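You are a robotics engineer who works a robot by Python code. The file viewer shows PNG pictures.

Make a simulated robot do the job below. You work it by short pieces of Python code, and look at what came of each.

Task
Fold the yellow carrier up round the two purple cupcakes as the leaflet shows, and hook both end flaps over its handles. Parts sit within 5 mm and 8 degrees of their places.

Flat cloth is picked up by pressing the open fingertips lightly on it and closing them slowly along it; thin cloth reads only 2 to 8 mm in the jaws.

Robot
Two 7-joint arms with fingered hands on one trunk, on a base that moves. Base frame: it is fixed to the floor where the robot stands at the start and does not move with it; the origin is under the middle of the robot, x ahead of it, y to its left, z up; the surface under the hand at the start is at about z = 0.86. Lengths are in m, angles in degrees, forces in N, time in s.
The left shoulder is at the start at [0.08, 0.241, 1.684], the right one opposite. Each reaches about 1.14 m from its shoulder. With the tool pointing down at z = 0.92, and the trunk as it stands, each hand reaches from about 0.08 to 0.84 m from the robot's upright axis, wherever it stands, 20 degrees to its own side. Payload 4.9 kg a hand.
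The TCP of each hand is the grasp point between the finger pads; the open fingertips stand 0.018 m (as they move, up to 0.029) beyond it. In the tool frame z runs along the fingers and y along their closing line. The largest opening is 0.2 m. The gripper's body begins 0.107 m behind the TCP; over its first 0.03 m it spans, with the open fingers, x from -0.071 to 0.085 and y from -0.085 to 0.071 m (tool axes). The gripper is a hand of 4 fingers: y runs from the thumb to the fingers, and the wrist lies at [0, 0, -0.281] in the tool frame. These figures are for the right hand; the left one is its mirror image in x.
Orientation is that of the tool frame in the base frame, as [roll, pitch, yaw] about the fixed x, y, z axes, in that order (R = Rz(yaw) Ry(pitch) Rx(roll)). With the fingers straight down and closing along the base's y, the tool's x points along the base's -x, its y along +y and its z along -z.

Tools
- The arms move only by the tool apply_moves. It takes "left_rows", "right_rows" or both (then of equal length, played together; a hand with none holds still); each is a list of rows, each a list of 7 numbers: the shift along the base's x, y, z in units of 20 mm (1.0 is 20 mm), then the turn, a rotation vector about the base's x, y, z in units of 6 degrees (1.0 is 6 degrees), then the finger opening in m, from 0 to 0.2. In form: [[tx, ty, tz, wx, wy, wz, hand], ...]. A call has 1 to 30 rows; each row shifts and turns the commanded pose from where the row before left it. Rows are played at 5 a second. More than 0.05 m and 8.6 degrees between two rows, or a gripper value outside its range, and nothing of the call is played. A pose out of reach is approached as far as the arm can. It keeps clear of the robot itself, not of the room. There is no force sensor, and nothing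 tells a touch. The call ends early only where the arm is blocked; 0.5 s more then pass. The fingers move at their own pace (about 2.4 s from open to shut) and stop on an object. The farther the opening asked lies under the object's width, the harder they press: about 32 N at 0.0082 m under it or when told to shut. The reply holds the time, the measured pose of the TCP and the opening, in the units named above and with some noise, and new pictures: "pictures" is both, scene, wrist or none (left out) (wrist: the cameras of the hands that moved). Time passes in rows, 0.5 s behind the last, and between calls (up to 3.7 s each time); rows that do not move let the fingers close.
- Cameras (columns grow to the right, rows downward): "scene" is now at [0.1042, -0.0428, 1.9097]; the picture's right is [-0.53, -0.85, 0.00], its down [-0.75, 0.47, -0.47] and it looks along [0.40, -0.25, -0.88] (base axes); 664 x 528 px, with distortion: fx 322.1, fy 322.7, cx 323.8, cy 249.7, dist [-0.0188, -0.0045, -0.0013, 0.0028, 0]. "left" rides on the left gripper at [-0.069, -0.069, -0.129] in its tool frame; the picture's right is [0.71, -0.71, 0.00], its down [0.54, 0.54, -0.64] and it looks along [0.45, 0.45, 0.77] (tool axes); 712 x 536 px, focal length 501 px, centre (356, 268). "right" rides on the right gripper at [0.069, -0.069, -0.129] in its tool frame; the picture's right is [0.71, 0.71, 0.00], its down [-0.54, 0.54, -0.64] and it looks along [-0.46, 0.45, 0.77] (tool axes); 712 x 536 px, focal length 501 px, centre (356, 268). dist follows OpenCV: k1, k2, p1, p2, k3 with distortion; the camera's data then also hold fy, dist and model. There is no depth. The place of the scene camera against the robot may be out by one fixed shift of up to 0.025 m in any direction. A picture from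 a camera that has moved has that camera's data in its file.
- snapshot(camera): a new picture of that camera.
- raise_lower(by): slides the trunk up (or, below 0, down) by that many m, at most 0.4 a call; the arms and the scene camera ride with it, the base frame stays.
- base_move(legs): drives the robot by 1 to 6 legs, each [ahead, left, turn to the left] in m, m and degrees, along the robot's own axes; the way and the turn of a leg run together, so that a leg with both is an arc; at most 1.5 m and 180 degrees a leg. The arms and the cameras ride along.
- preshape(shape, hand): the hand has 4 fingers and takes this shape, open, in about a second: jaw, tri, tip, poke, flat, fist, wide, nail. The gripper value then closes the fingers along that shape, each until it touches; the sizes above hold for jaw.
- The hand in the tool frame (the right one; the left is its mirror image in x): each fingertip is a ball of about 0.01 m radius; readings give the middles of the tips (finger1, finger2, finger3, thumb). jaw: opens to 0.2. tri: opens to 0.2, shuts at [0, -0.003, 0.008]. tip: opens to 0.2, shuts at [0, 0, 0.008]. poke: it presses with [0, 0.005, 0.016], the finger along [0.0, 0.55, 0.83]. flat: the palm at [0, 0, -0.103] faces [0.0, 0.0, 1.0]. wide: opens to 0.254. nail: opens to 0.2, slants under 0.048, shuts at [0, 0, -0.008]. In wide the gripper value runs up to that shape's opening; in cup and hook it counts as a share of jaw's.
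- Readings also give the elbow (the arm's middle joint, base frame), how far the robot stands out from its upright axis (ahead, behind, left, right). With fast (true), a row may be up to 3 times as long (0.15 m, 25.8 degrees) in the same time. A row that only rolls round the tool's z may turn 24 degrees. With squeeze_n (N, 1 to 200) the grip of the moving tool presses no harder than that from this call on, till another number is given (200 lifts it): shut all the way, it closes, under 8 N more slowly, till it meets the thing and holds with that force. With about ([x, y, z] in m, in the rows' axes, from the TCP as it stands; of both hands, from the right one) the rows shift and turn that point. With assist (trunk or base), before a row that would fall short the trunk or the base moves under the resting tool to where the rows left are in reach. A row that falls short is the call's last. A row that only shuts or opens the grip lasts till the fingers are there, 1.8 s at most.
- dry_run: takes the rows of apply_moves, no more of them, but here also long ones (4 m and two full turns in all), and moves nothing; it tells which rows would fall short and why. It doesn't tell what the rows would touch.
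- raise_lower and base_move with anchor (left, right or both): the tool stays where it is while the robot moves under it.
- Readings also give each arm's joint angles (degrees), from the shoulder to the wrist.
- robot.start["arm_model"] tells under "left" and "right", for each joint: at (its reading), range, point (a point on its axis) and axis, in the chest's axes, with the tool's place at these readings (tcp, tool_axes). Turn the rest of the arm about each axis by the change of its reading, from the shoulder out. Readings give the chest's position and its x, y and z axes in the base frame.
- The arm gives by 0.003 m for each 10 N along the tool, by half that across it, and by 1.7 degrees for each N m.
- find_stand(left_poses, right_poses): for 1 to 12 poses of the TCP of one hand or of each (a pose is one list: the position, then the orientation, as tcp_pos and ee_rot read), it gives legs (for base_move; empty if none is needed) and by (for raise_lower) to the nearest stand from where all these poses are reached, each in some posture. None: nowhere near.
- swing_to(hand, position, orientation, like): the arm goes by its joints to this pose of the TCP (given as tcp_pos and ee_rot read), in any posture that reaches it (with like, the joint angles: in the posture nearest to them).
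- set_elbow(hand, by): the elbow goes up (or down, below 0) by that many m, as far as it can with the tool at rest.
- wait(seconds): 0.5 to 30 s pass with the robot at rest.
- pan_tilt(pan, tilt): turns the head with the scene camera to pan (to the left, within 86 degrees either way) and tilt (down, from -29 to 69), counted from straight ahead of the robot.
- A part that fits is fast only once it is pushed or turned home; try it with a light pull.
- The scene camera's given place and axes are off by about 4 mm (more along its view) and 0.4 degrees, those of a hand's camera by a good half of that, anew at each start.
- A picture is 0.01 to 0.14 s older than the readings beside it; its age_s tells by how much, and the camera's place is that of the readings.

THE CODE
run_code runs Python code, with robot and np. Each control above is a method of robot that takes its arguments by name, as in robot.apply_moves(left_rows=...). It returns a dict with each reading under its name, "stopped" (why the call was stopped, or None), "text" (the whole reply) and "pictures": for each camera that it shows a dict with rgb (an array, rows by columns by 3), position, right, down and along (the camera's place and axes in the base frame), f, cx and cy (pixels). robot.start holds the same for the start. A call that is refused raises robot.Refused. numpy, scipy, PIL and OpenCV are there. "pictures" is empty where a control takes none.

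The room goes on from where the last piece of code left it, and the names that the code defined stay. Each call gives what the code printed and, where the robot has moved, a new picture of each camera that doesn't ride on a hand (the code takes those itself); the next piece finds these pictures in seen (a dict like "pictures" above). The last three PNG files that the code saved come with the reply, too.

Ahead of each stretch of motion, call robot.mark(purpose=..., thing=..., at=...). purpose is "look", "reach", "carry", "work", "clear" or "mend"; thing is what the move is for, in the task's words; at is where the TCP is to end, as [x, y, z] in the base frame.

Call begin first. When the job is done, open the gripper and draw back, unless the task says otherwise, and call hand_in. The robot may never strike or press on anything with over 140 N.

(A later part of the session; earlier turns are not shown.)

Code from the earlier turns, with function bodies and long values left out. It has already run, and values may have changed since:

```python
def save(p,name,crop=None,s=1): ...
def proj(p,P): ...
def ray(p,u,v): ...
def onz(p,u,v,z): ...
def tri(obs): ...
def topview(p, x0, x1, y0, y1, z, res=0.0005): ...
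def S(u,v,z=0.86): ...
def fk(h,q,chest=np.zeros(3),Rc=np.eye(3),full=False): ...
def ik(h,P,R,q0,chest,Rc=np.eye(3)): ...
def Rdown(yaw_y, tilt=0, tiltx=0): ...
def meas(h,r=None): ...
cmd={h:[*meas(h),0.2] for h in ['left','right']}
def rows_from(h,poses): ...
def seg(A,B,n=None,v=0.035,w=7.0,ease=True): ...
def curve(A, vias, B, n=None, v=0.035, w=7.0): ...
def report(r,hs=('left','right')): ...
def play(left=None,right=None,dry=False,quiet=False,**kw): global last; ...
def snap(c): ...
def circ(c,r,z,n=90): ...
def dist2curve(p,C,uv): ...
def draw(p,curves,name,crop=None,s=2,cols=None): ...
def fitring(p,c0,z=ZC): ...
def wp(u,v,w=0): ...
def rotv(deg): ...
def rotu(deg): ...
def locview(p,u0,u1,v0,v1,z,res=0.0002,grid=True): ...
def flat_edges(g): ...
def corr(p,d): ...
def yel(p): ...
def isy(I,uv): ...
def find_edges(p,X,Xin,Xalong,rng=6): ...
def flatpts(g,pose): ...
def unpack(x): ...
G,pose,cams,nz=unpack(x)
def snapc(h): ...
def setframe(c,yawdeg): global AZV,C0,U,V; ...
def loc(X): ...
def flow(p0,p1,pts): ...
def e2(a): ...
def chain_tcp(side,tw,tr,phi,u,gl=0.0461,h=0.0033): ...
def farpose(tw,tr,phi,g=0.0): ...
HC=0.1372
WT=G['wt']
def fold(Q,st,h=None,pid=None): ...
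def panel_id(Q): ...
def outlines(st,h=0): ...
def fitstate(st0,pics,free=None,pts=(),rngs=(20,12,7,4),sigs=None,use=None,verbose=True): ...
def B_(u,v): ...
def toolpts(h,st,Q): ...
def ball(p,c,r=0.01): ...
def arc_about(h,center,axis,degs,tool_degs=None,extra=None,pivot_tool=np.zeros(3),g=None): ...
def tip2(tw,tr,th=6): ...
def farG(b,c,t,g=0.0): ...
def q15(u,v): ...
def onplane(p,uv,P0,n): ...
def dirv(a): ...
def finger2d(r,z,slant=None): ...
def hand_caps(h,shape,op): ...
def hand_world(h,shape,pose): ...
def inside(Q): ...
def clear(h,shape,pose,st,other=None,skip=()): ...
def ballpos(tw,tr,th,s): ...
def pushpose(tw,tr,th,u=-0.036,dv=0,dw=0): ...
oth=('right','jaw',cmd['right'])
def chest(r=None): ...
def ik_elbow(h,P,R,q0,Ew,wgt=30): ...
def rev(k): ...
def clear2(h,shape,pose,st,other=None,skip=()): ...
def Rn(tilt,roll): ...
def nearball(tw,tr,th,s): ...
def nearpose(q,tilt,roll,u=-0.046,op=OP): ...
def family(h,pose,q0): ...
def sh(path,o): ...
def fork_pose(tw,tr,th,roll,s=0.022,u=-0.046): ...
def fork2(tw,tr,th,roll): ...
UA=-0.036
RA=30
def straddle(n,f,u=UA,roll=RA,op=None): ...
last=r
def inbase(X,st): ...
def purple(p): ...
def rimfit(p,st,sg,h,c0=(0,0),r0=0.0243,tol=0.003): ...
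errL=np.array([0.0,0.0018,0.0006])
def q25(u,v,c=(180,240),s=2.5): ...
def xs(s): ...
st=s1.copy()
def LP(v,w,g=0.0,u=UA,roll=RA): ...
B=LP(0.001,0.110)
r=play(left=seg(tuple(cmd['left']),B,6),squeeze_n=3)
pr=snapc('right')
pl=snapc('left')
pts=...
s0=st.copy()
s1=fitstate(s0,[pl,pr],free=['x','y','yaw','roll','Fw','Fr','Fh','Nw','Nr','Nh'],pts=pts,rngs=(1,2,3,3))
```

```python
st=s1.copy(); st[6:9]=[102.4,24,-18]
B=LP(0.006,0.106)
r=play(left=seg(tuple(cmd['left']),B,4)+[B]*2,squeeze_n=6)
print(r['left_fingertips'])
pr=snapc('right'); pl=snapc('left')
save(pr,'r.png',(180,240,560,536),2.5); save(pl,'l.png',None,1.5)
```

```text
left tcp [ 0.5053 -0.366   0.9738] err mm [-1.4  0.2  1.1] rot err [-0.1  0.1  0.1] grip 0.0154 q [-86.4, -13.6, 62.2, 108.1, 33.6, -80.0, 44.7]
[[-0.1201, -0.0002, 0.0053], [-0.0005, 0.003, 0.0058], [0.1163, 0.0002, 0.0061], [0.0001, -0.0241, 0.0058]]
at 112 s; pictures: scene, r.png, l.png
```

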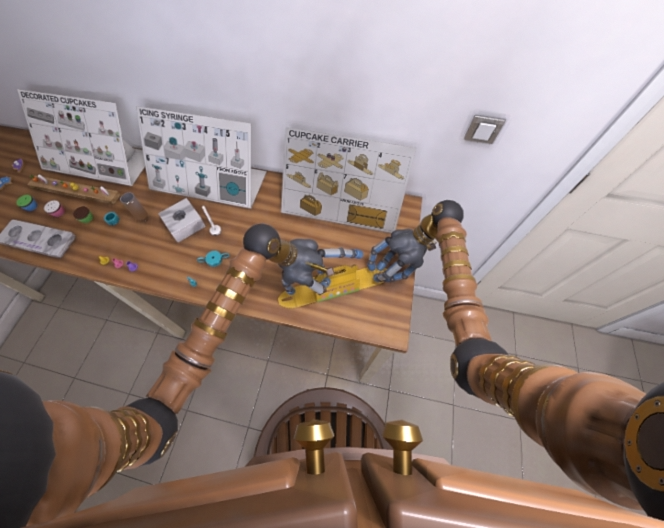

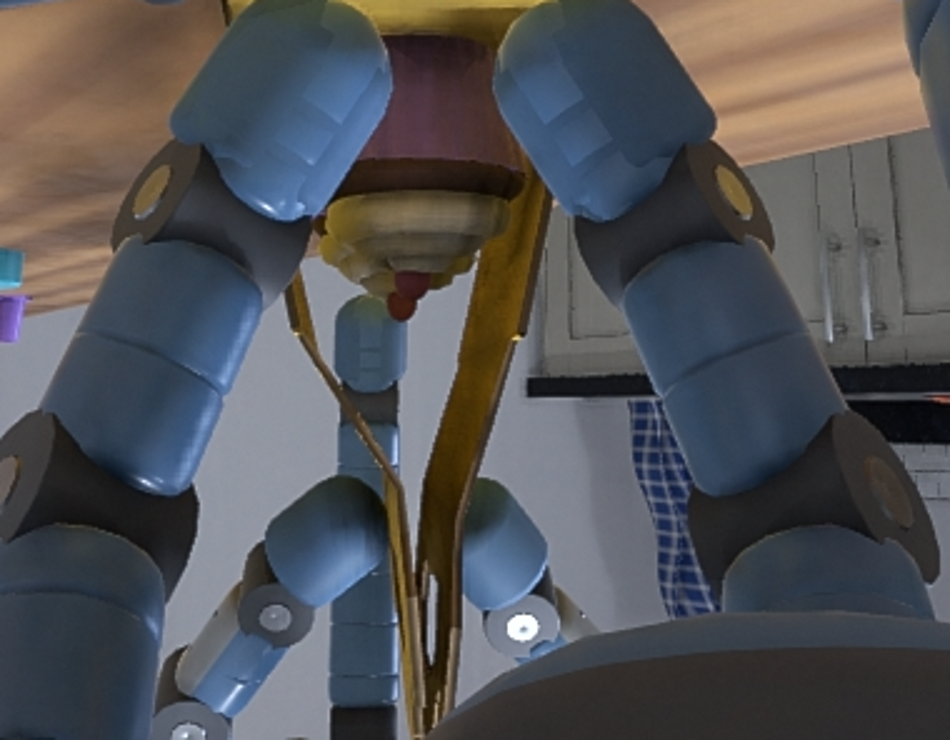

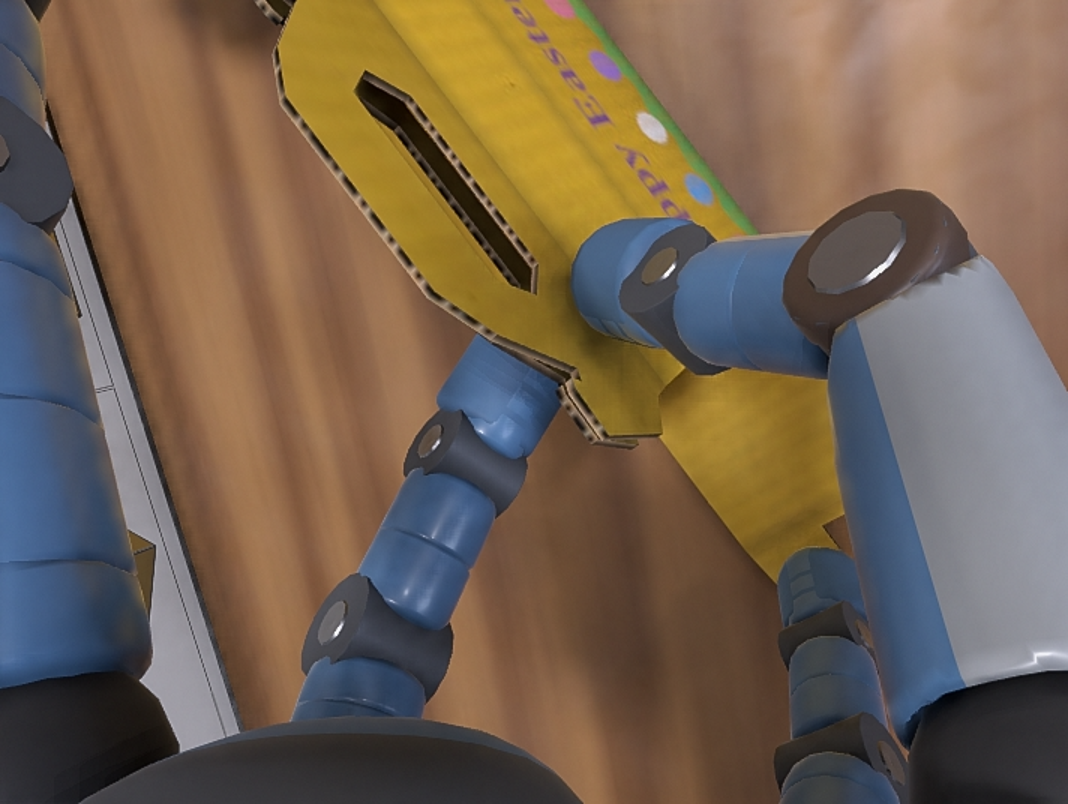

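```python
pr=snapc('right'); pl=snapc('left')
def cherries(p,st):
    im=p['rgb'].astype(int); out=[]
    for sg,du in ((1,-0.0009),(-1,-0.0029)):
        X=[fold(np.array([[sg*0.031+du,v]]),st,0.0515)[0][0] for v in (-0.0052,0)]
        out.append(((proj(p,np.array(X))+0.5-np.array([180,240]))*2.5-0.5).round(1).tolist())
    return out
print(cherries(pr,st))
pts=[(pl,(-G['nu'],-G['nv']),q15(578,377)),(pl,(-G['e2u'],-G['e2v']),q15(607,435)),(pl,(-G['e1u'],-G['e1v']),q15(660,435)),(pl,(G['o1u'],-G['o1v']),q15(411,98)),(pl,(-G['o1u'],-G['o1v']),q15(536,267)),
     (pl,(-G['s1u'],G['s1v']),q15(824,527)),(pl,(-G['e1u'],G['e1v']),q15(636,444)),(pl,(-G['e2u'],G['e2v']),q15(594,442)),(pl,(-G['h2u'],-G['h2v']),q15(430,293)),(pl,(G['h2u'],-G['h2v']),q15(282,98)),
     (pr,(G['ru'],WT),q25(299,335)),(pr,(G['ru'],-WT),q25(517,339)),(pr,(-G['ru'],-WT),q25(460,362)),(pr,(G['ru'],HC),q25(401,487)),(pr,(G['e1u'],G['e1v']),q25(413,597)),(pr,(G['e1u'],-G['e1v']),q25(456,630))]
s0=st.copy(); s0[6:12]=[106,20,-30,101,13,-20]
s1=fitstate(s0,[pl,pr],free=['x','y','yaw','roll','Fw','Fr','Fh','Nw','Nr','Nh'],pts=pts,rngs=(1,2,3,3))
draw(pl,outlines(s1),'l.png',None,1.5); draw(pr,outlines(s1),'r.png',(180,240,560,536),2.5); xs(s1); print(loc(s1[:3]))
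```

```text
[[[410.4, 282.2], [386.6, 281.8]], [[401.4, 306.2], [382.0, 306.0]]]
{'x': 0.5127, 'y': -0.4048, 'z': 0.8604, 'yaw': -73.4, 'roll': -0.2, 'pitch': 0.0, 'Fw': 105.0, 'Fr': 20.4, 'Fh': -29.9, 'Nw': 101.9, 'Nr': 7.1, 'Nh': -15.7, 'Rw': 0.0, 'Rf': 0.0, 'Lw': 0.0, 'Lf': 0.0} [111, 64] 0.45
[[-3.1, -4.4], [-1.1, 2.3], [-0.1, 0.8], [-1.0, -0.3], [-0.4, -1.4], [-1.6, -1.4], [0.8, 1.5], [0.5, -0.3], [0.1, -0.1], [1.3, 0.7], [-0.1, -1.1], [-0.7, -0.0], [0.3, 0.4], [-0.0, 0.1], [-1.0, -0.9], [-0.8, -1.1]]
far [[36.2, -0.7], [18.9, 63.7], [-0.9, 91.6], [-2.4, 107.6], [-6.2, 147.4]]
near [[-36.2, -0.7], [-22.5, 64.5], [-11.4, 97.0], [-10.4, 112.9], [-8.1, 152.9]]
[ 0.0004 -0.0002  0.    ]
at 112 s; pictures: l.png, r.png
```

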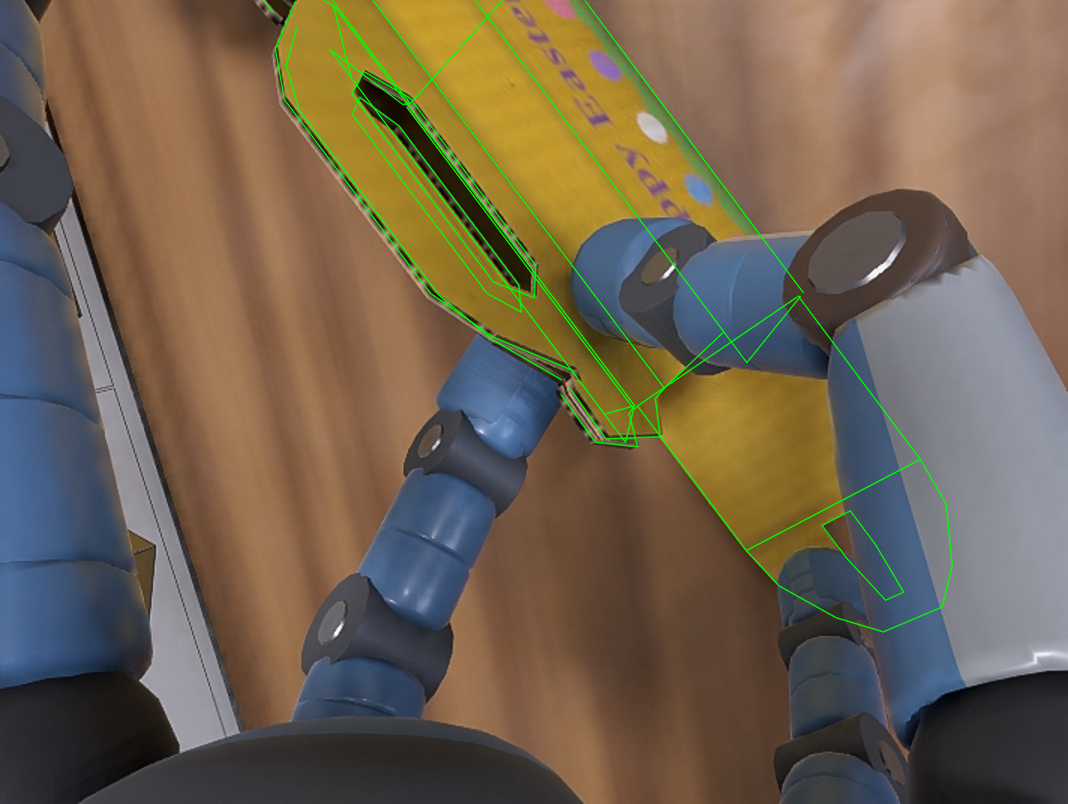

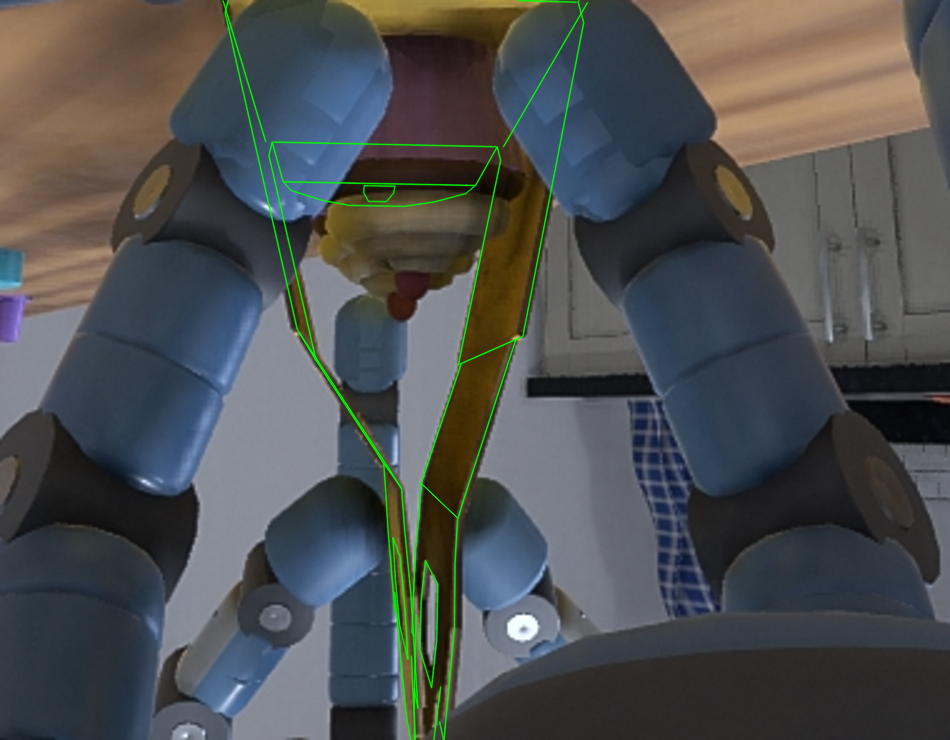

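```python
st=s1.copy()
B=LP(0.017,0.100)
r=play(left=seg(tuple(cmd['left']),B,4))
print(r['left_fingertips'])
pr=snapc('right'); pl=snapc('left')
save(pr,'r.png',(180,240,560,536),2.5); save(pl,'l.png',None,1.5)
```

```text
left tcp [ 0.5166 -0.3618  0.9686] err mm [-0.6  1.2  1.9] rot err [-0.1  0.1  0.1] grip 0.0144 q [-88.0, -12.1, 65.6, 106.1, 33.5, -80.3, 42.5]
[[-0.117, 0.0004, 0.0059], [-0.0005, 0.003, 0.0058], [0.1169, 0.0004, 0.0068], [-0.0001, -0.0216, 0.0062]]
at 114 s; pictures: scene, r.png, l.png
```

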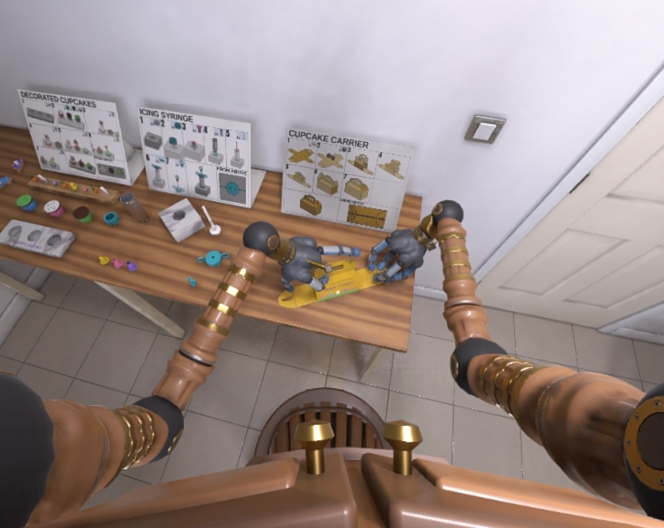

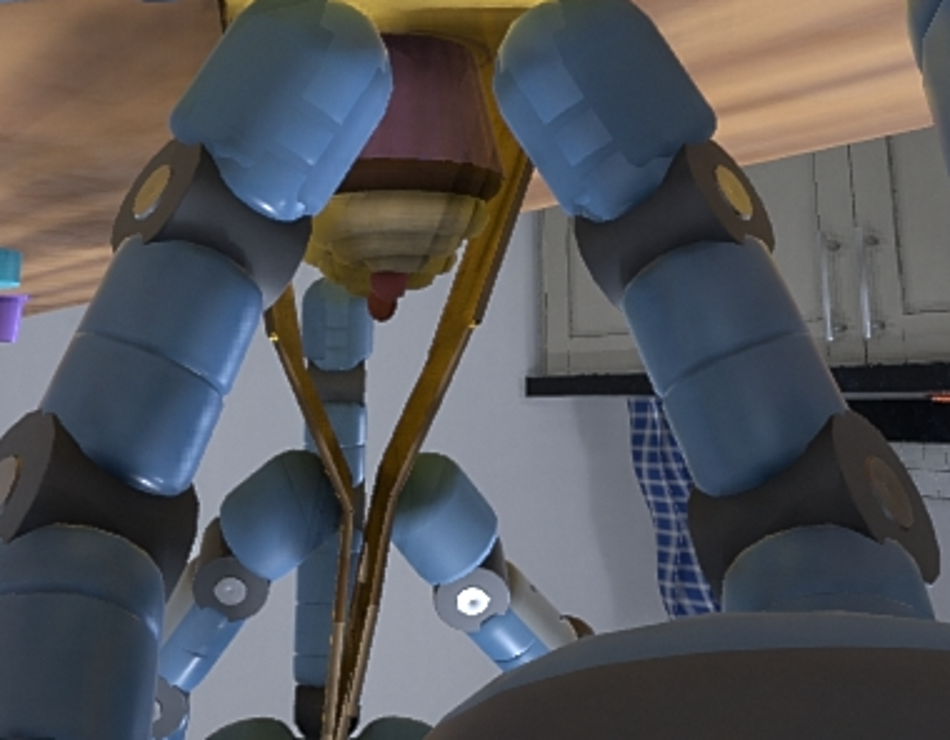

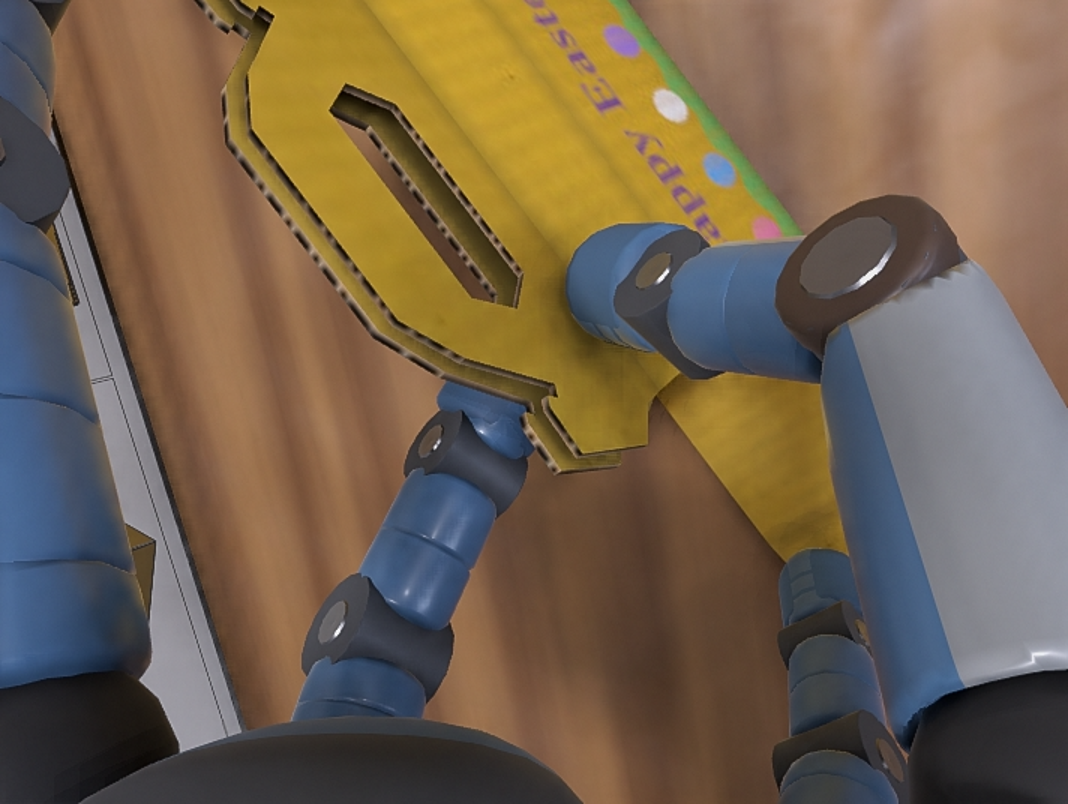

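```python
pr=snapc('right'); pl=snapc('left')
pts=[(pl,(-G['nu'],-G['nv']),q15(553,388)),(pl,(-G['e2u'],-G['e2v']),q15(580,454)),(pl,(-G['e1u'],-G['e1v']),q15(646,446)),(pl,(G['o1u'],-G['o1v']),q15(394,107)),(pl,(-G['o1u'],-G['o1v']),q15(520,274)),
     (pl,(-G['e1u'],G['e1v']),q15(619,464)),(pl,(-G['e2u'],G['e2v']),q15(557,471)),(pl,(-G['h2u'],-G['h2v']),q15(394,321)),(pl,(G['h2u'],-G['h2v']),q15(251,131)),(pl,(-G['h2u'],G['h2v']),q15(374,335)),(pl,(G['h2u'],G['h2v']),q15(229,145)),
     (pr,(G['ru'],WT),q25(275,339)),(pr,(G['ru'],-WT),q25(475,324)),(pr,(G['ru'],HC),q25(345,503)),(pr,(G['e1u'],G['e1v']),q25(337,622)),(pr,(G['e1u'],-G['e1v']),q25(374,605))]
s0=st.copy(); s0[6:12]=[101,15,-30,109,7,-20]
s1=fitstate(s0,[pl,pr],free=['x','y','yaw','roll','Fw','Fr','Fh','Nw','Nr','Nh'],pts=pts,rngs=(1,2,3,3))
draw(pl,outlines(s1),'l.png',None,1.5); draw(pr,outlines(s1),'r.png',(180,240,560,536),2.5); xs(s1); print(loc(s1[:3])); print(cherries(pr,s1))
def balls(h='left',s=None,r=None):
    r=r or last; P,R=meas(h,r); X=P+np.array(r[h+'_fingertips'])@R.T; return (inbase(X,st if s is None else s)*1000).round(1)
print(balls(s=s1))
```

```text
{'x': 0.5125, 'y': -0.4055, 'z': 0.8604, 'yaw': -73.3, 'roll': -0.2, 'pitch': 0.0, 'Fw': 100.4, 'Fr': 16.8, 'Fh': -31.8, 'Nw': 108.7, 'Nr': 8.1, 'Nh': -16.8, 'Rw': 0.0, 'Rf': 0.0, 'Lw': 0.0, 'Lf': 0.0} [158, 40] 0.25
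[[-0.9, -1.4], [0.3, 1.5], [-0.1, 0.6], [-0.6, -0.5], [0.4, 0.2], [0.5, 1.4], [0.9, 1.5], [0.2, 0.0], [-1.3, -0.5], [0.4, -0.7], [-1.0, -2.7], [-1.9, -0.2], [0.4, 1.4], [1.8, 2.5], [0.8, -1.0], [0.4, -0.5]]
far [[36.2, -0.7], [24.2, 64.8], [8.5, 95.4], [9.8, 111.3], [13.0, 151.2]]
near [[-36.2, -0.7], [-14.8, 62.4], [0.6, 93.1], [3.4, 108.8], [10.3, 148.2]]
[ 0.001  -0.0006  0.    ]
[[[418.0, 281.2], [394.0, 280.9]], [[405.3, 305.4], [385.7, 305.2]]]
[[  63.4   17.4  161.8]
 [ -37.4   19.1  103.5]
 [-138.5   15.7   43.7]
 [ -37.3   -5.5  102.9]]
at 114 s; pictures: l.png, r.png
```

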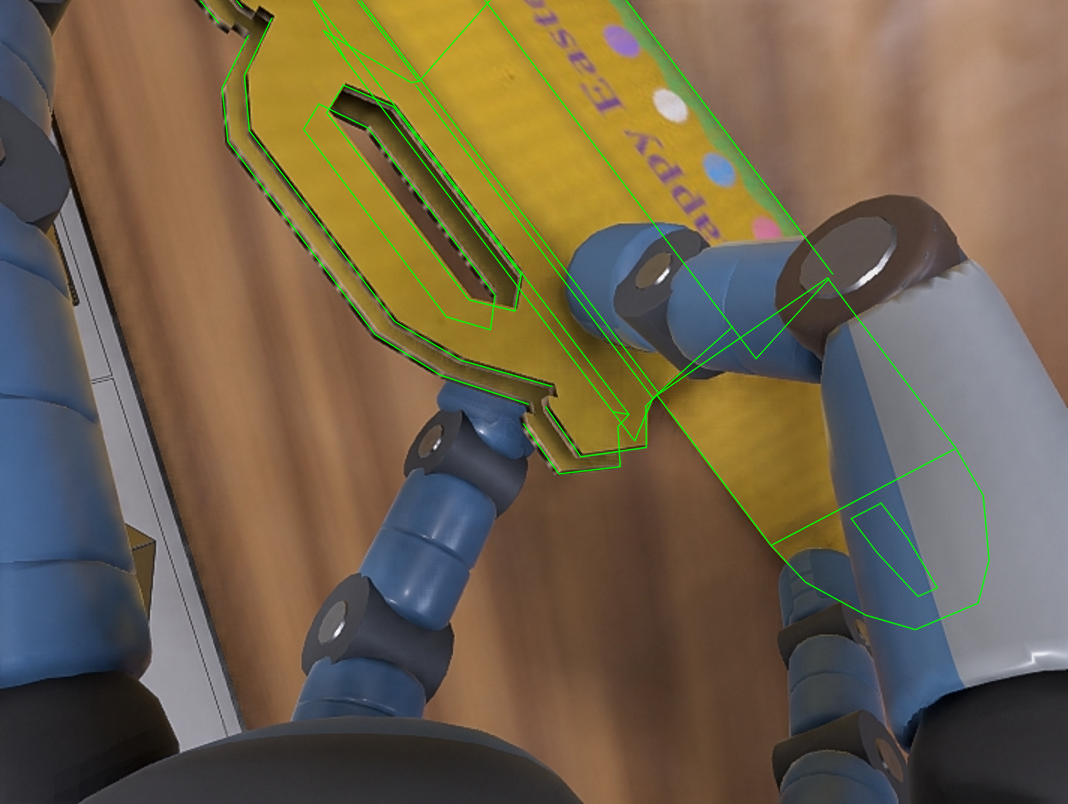

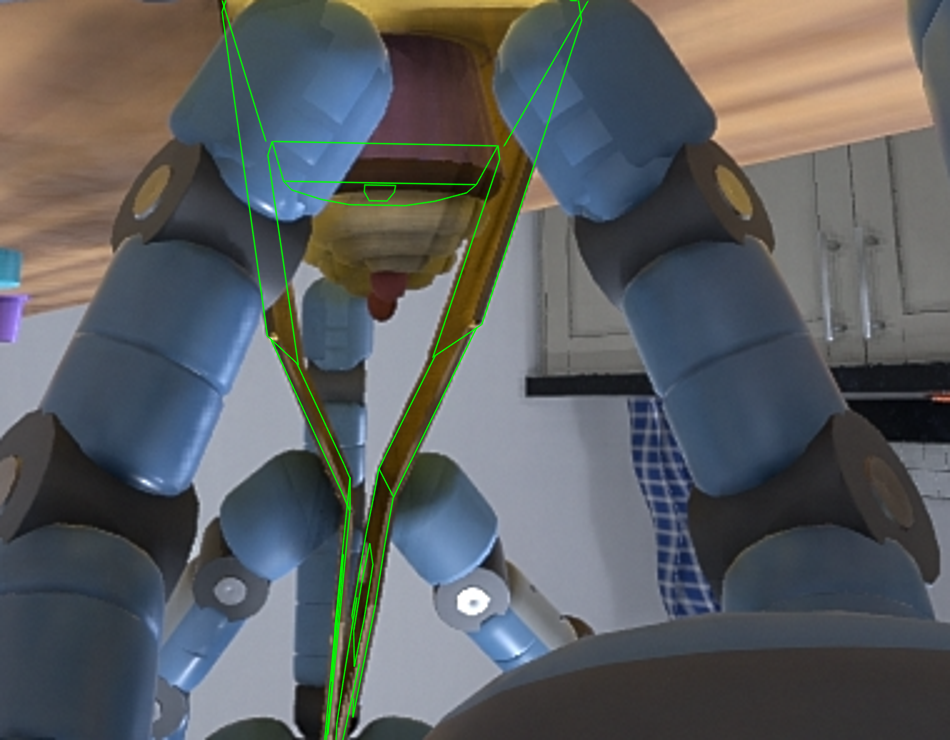

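```python
st=s1.copy()
B=LP(0.009,0.097)
r=play(left=seg(tuple(cmd['left']),B,3)+[B],squeeze_n=14)
print(r['left_fingertips']); print(balls())
pr=snapc('right'); pl=snapc('left')
save(pr,'r.png',(180,240,560,536),2.5); save(pl,'l.png',None,1.5)
```

```text
left tcp [ 0.5082 -0.3634  0.9648] err mm [-1.4  1.9  1.1] rot err [-0.   0.   0.1] grip 0.0126 q [-87.1, -13.7, 62.9, 106.9, 33.7, -78.9, 44.2]
[[-0.1149, 0.0001, 0.0077], [-0.0003, 0.0024, 0.0055], [0.1147, 0.0, 0.0062], [0.0006, -0.0199, 0.0059]]
[[  61.7    8.6  155.2]
 [ -38.6   10.1   99.8]
 [-137.8    6.9   41.7]
 [ -39.   -12.2   98.9]]
at 115 s; pictures: scene, r.png, l.png
```

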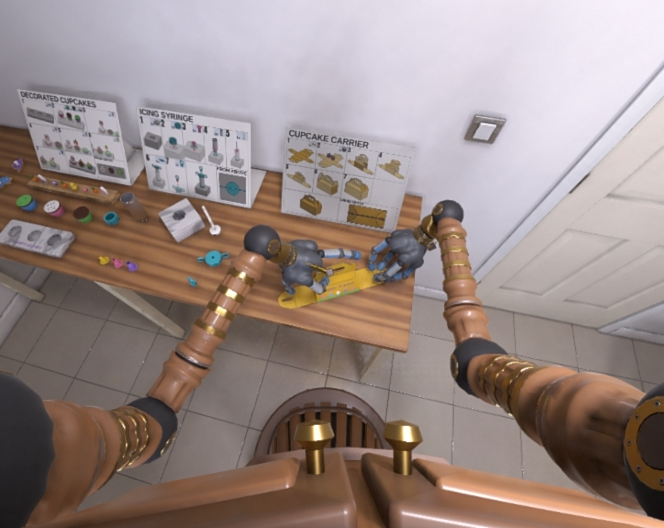

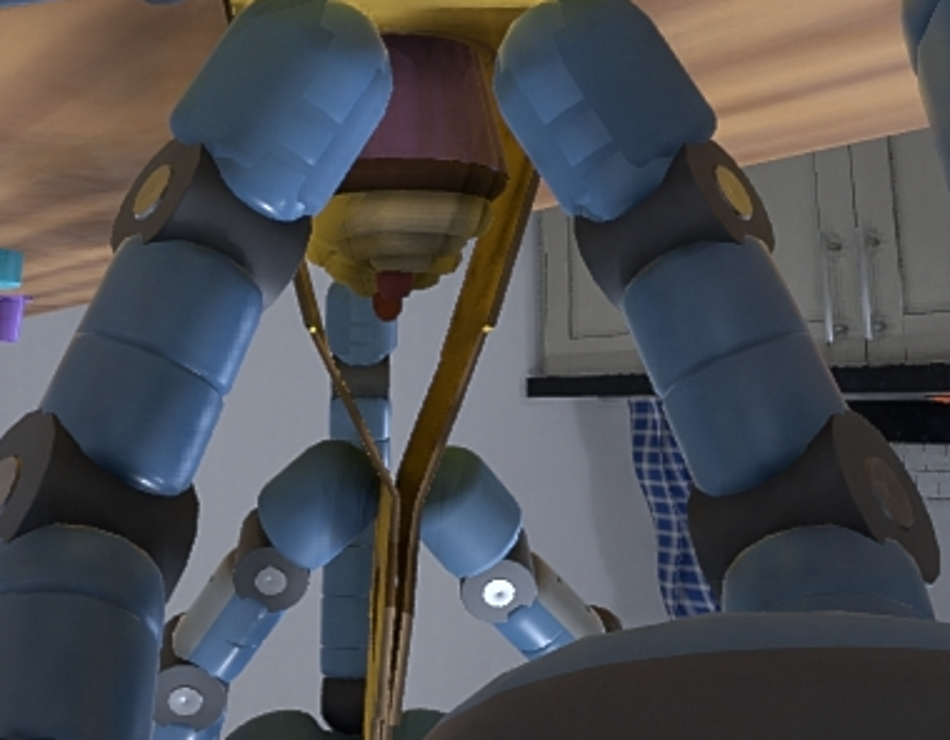

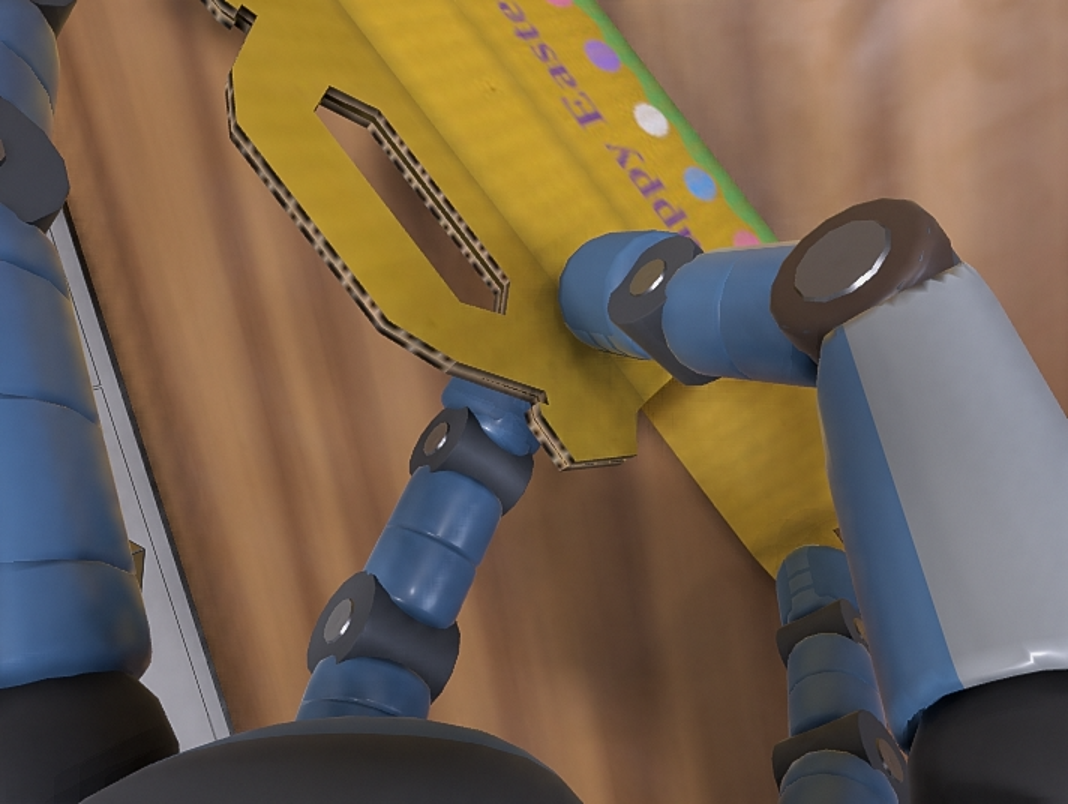

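```python
B=LP(0.008,0.095)
r=play(left=seg(tuple(cmd['left']),B,4),squeeze_n=200)
print(r['left_fingertips']); print(balls())
pr=snapc('right'); pl=snapc('left')
save(pr,'r.png',(180,240,560,536),2.5); save(pl,'l.png',None,1.5)
```

```text
left tcp [ 0.5073 -0.3634  0.9644] err mm [-1.3  2.2  2.7] rot err [-0.2 -0.1  0.2] grip 0.0101 q [-86.9, -13.9, 62.5, 106.8, 33.9, -78.6, 44.3]
[[-0.1161, 0.0001, 0.0068], [-0.0009, -0.0009, 0.0052], [0.1162, -0.0002, 0.006], [-0.0003, -0.0174, 0.0049]]
[[  61.9    7.9  156.6]
 [ -38.5    5.9  100. ]
 [-139.3    5.6   40.4]
 [ -38.9  -10.6   99.9]]
at 116 s; pictures: scene, r.png, l.png
```

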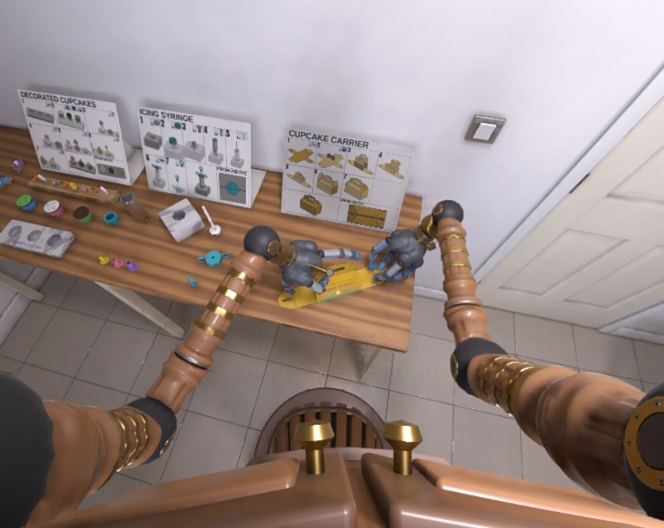

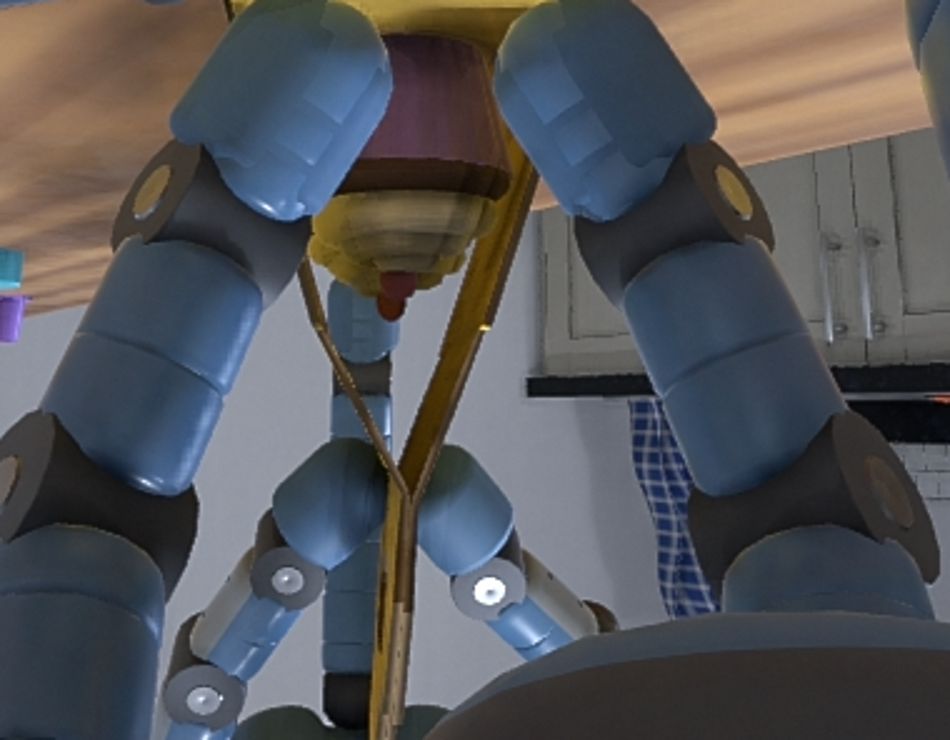

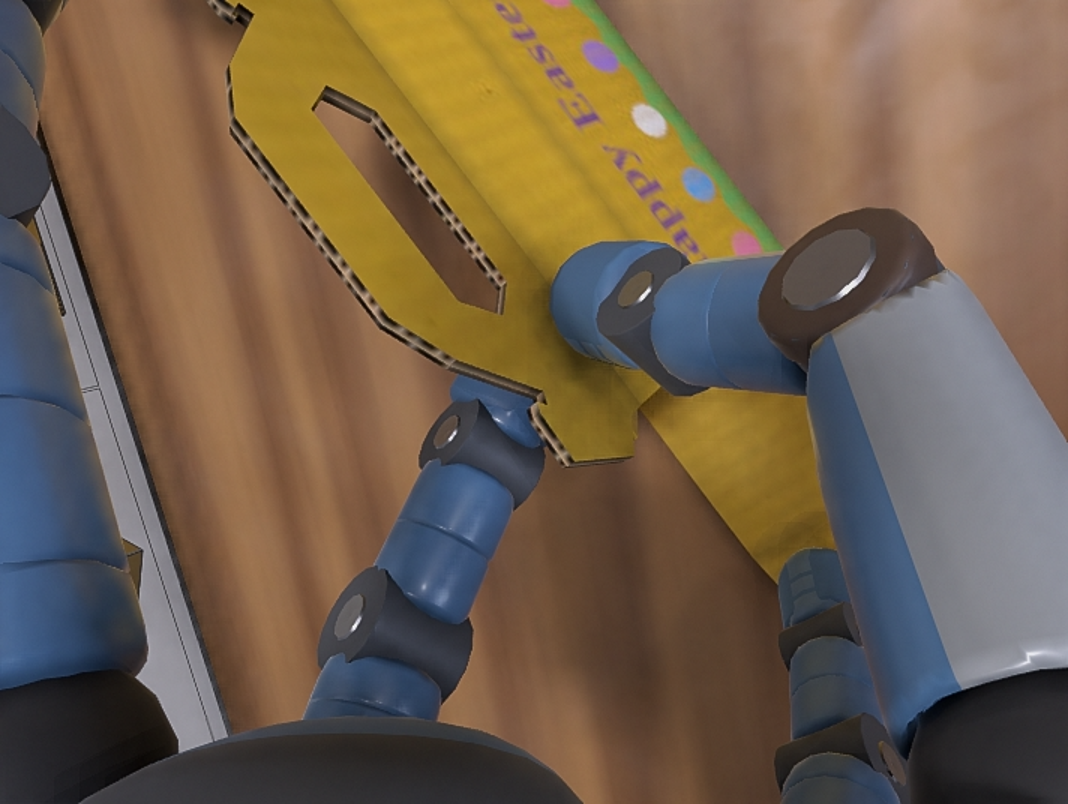

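```python
B=LP(0.010,0.087)
r=play(left=seg(tuple(cmd['left']),B,3))
print(r['left_fingertips']); print(balls())
pr=snapc('right'); pl=snapc('left')
save(pr,'r.png',(180,240,560,536),2.5); save(pl,'l.png',None,1.5)
```

```text
left tcp [ 0.5085 -0.3637  0.9615] err mm [-2.1  1.3  7.8] rot err [-0.6 -0.2  0.3] grip 0.0109 q [-86.9, -13.4, 63.1, 106.2, 34.1, -78.4, 43.5]
[[-0.1161, 0.0001, 0.0068], [-0.0009, -0.0009, 0.0052], [0.115, 0.0005, 0.0064], [-0.0002, -0.0175, 0.0033]]
[[  62.1    9.2  154.4]
 [ -37.8    7.    97.1]
 [-137.     7.2   37.1]
 [ -39.1   -9.6   98.3]]
at 117 s; pictures: scene, r.png, l.png
```

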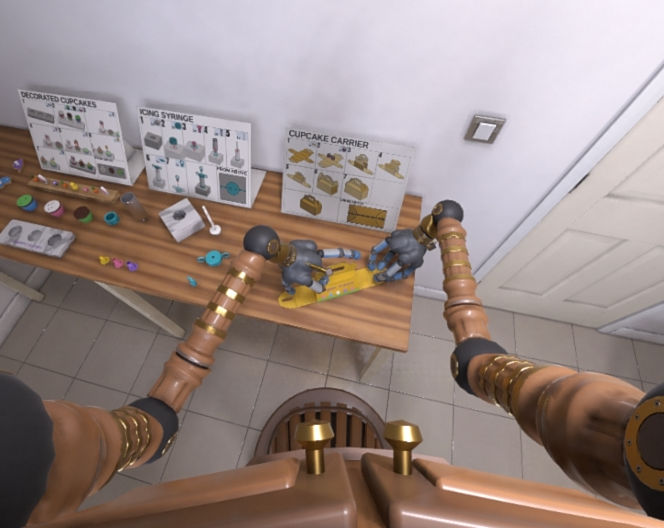

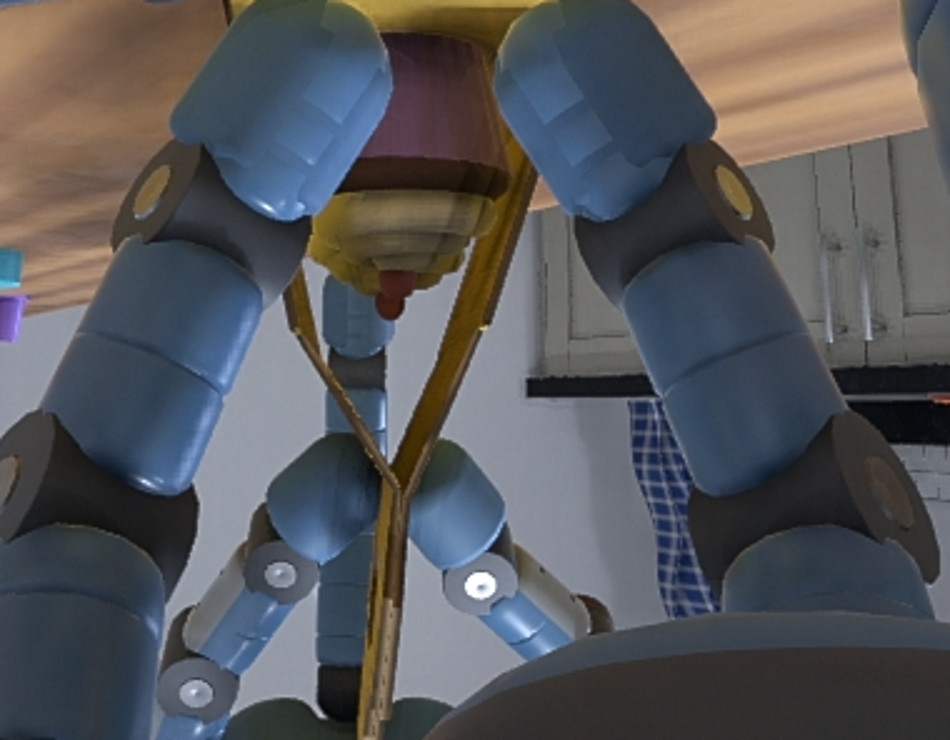

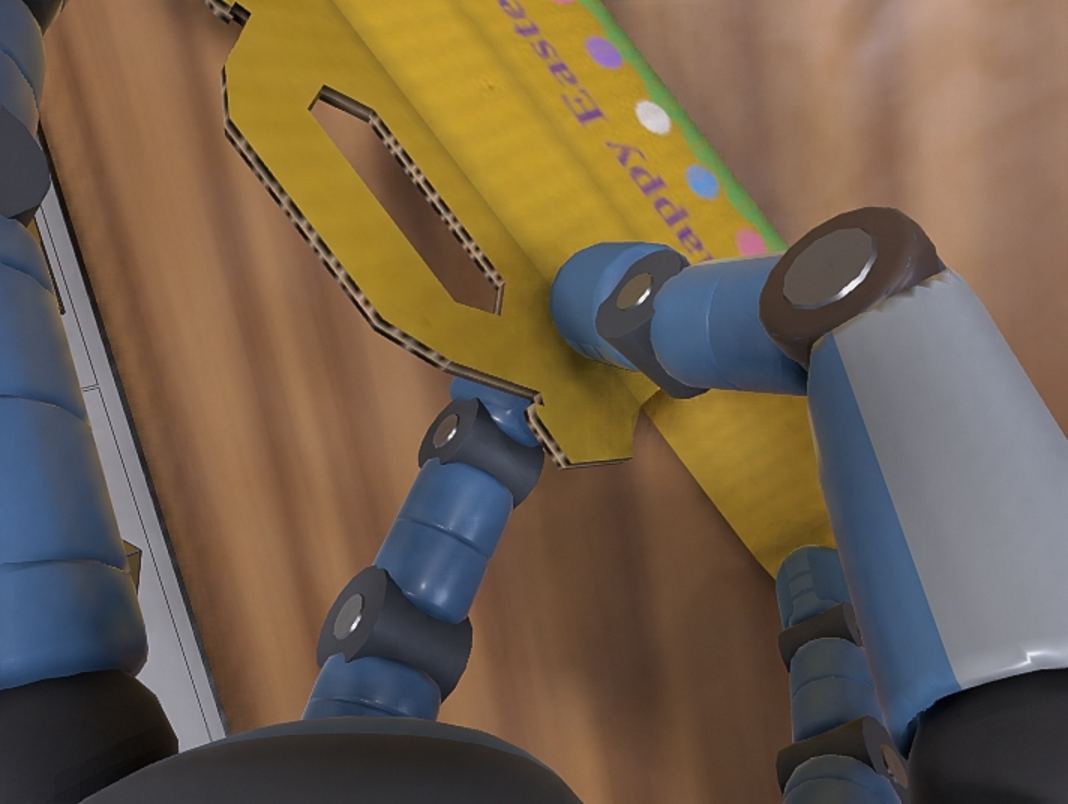

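```python
B=LP(0.007,0.081)
r=play(left=seg(tuple(cmd['left']),B,3))
print(r['left_fingertips']); print(balls())
pr=snapc('right'); pl=snapc('left')
save(pr,'r.png',(180,240,560,536),2.5); save(pl,'l.png',None,1.5)
```

```text
left tcp [ 0.507  -0.3643  0.962 ] err mm [-0.7  1.6 14.3] rot err [-0.8  0.   0.3] grip 0.0113 q [-86.4, -13.7, 62.4, 106.1, 34.5, -77.9, 43.7]
[[-0.1161, 0.0001, 0.0068], [-0.0005, -0.0009, 0.0049], [0.115, 0.0005, 0.0064], [0.0004, -0.0178, 0.0048]]
[[  62.1    7.7  155.2]
 [ -38.1    5.3   97.7]
 [-136.6    5.4   37.2]
 [ -38.8  -11.6   97.3]]
at 118 s; pictures: scene, r.png, l.png
```

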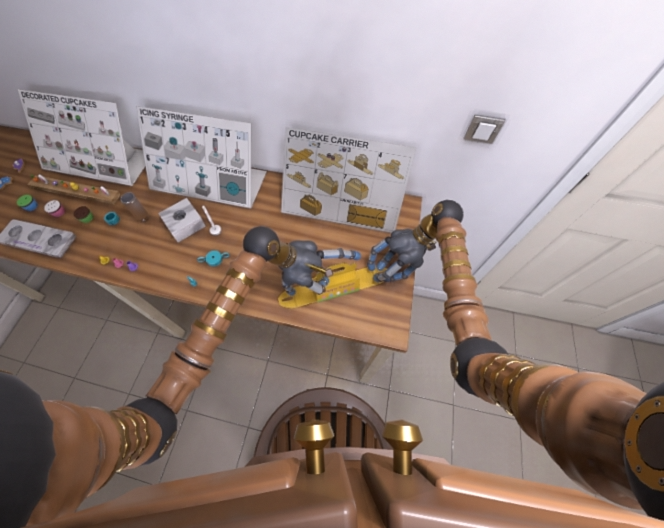

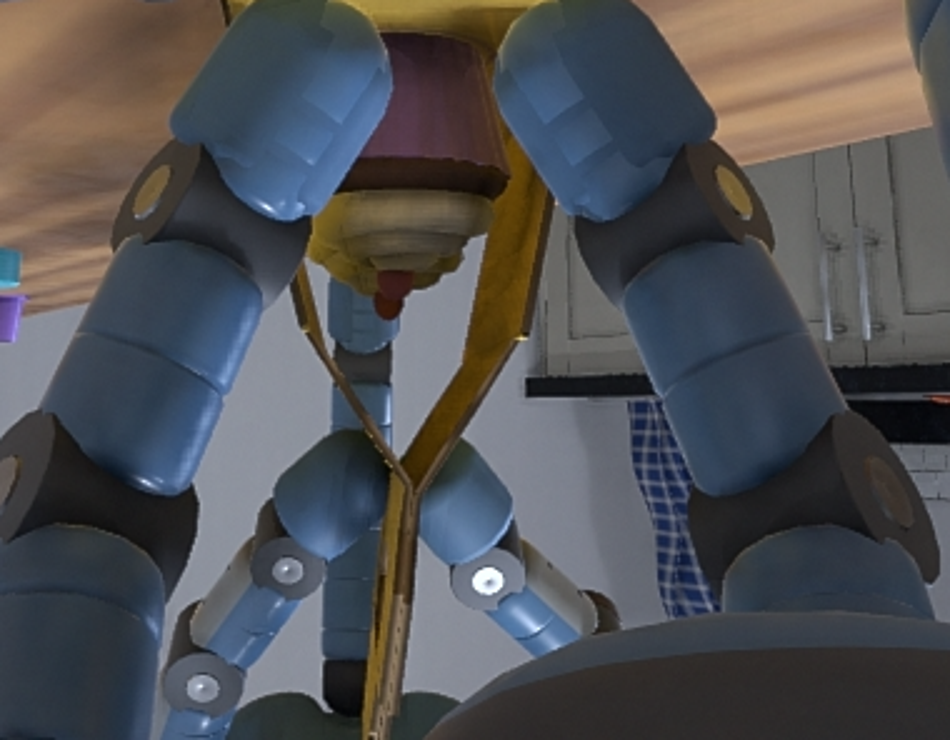

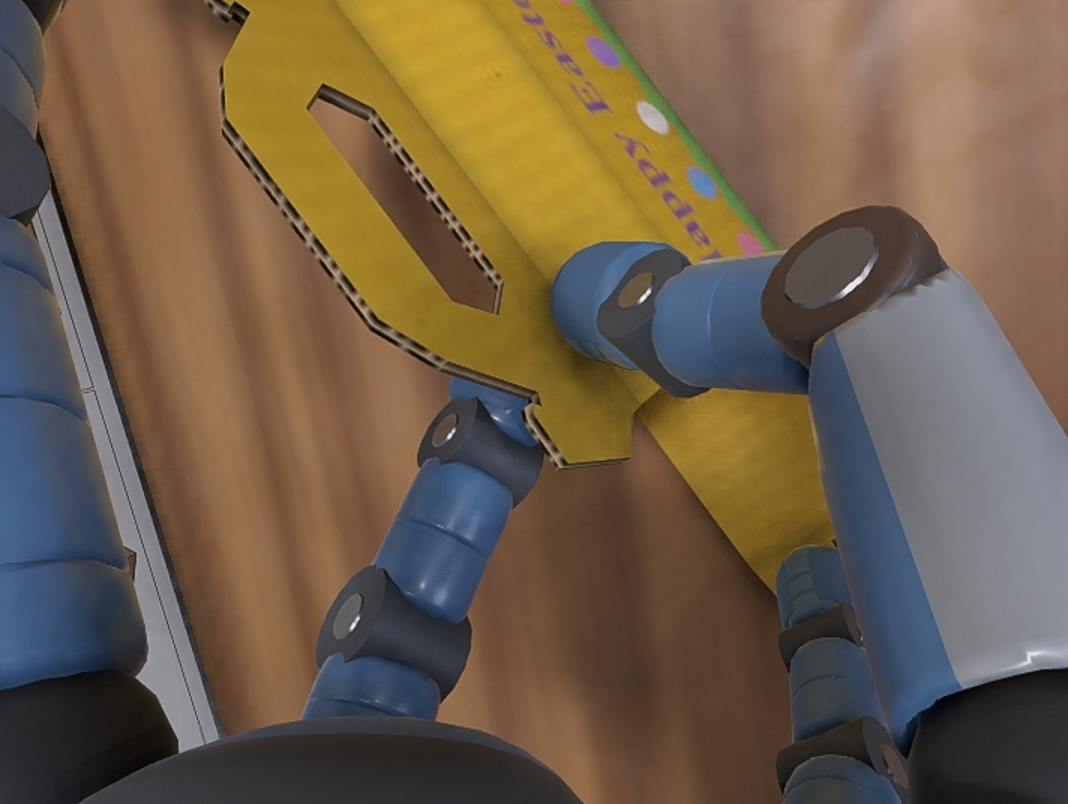

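```python
B=LP(0.009,0.070)
r=play(left=seg(tuple(cmd['left']),B,5))
print(r['left_fingertips']); print(balls())
pr=snapc('right'); pl=snapc('left')
save(pr,'r.png',(180,240,560,536),2.5); save(pl,'l.png',None,1.5)
```

```text
left tcp [ 0.5085 -0.3639  0.9616] err mm [-1.1  1.4 24.9] rot err [-1.5  0.2  0.4] grip 0.0126 q [-86.2, -13.1, 63.1, 105.3, 35.0, -78.0, 42.7]
[[-0.1161, 0.0001, 0.0068], [-0.0013, -0.0015, 0.0049], [0.115, 0.0005, 0.0064], [0.0004, -0.0178, 0.0048]]
[[  61.6    9.7  155.9]
 [ -37.4    6.3   97.7]
 [-135.9    6.5   35.8]
 [ -38.6  -10.    97. ]]
at 120 s; pictures: scene, r.png, l.png
```

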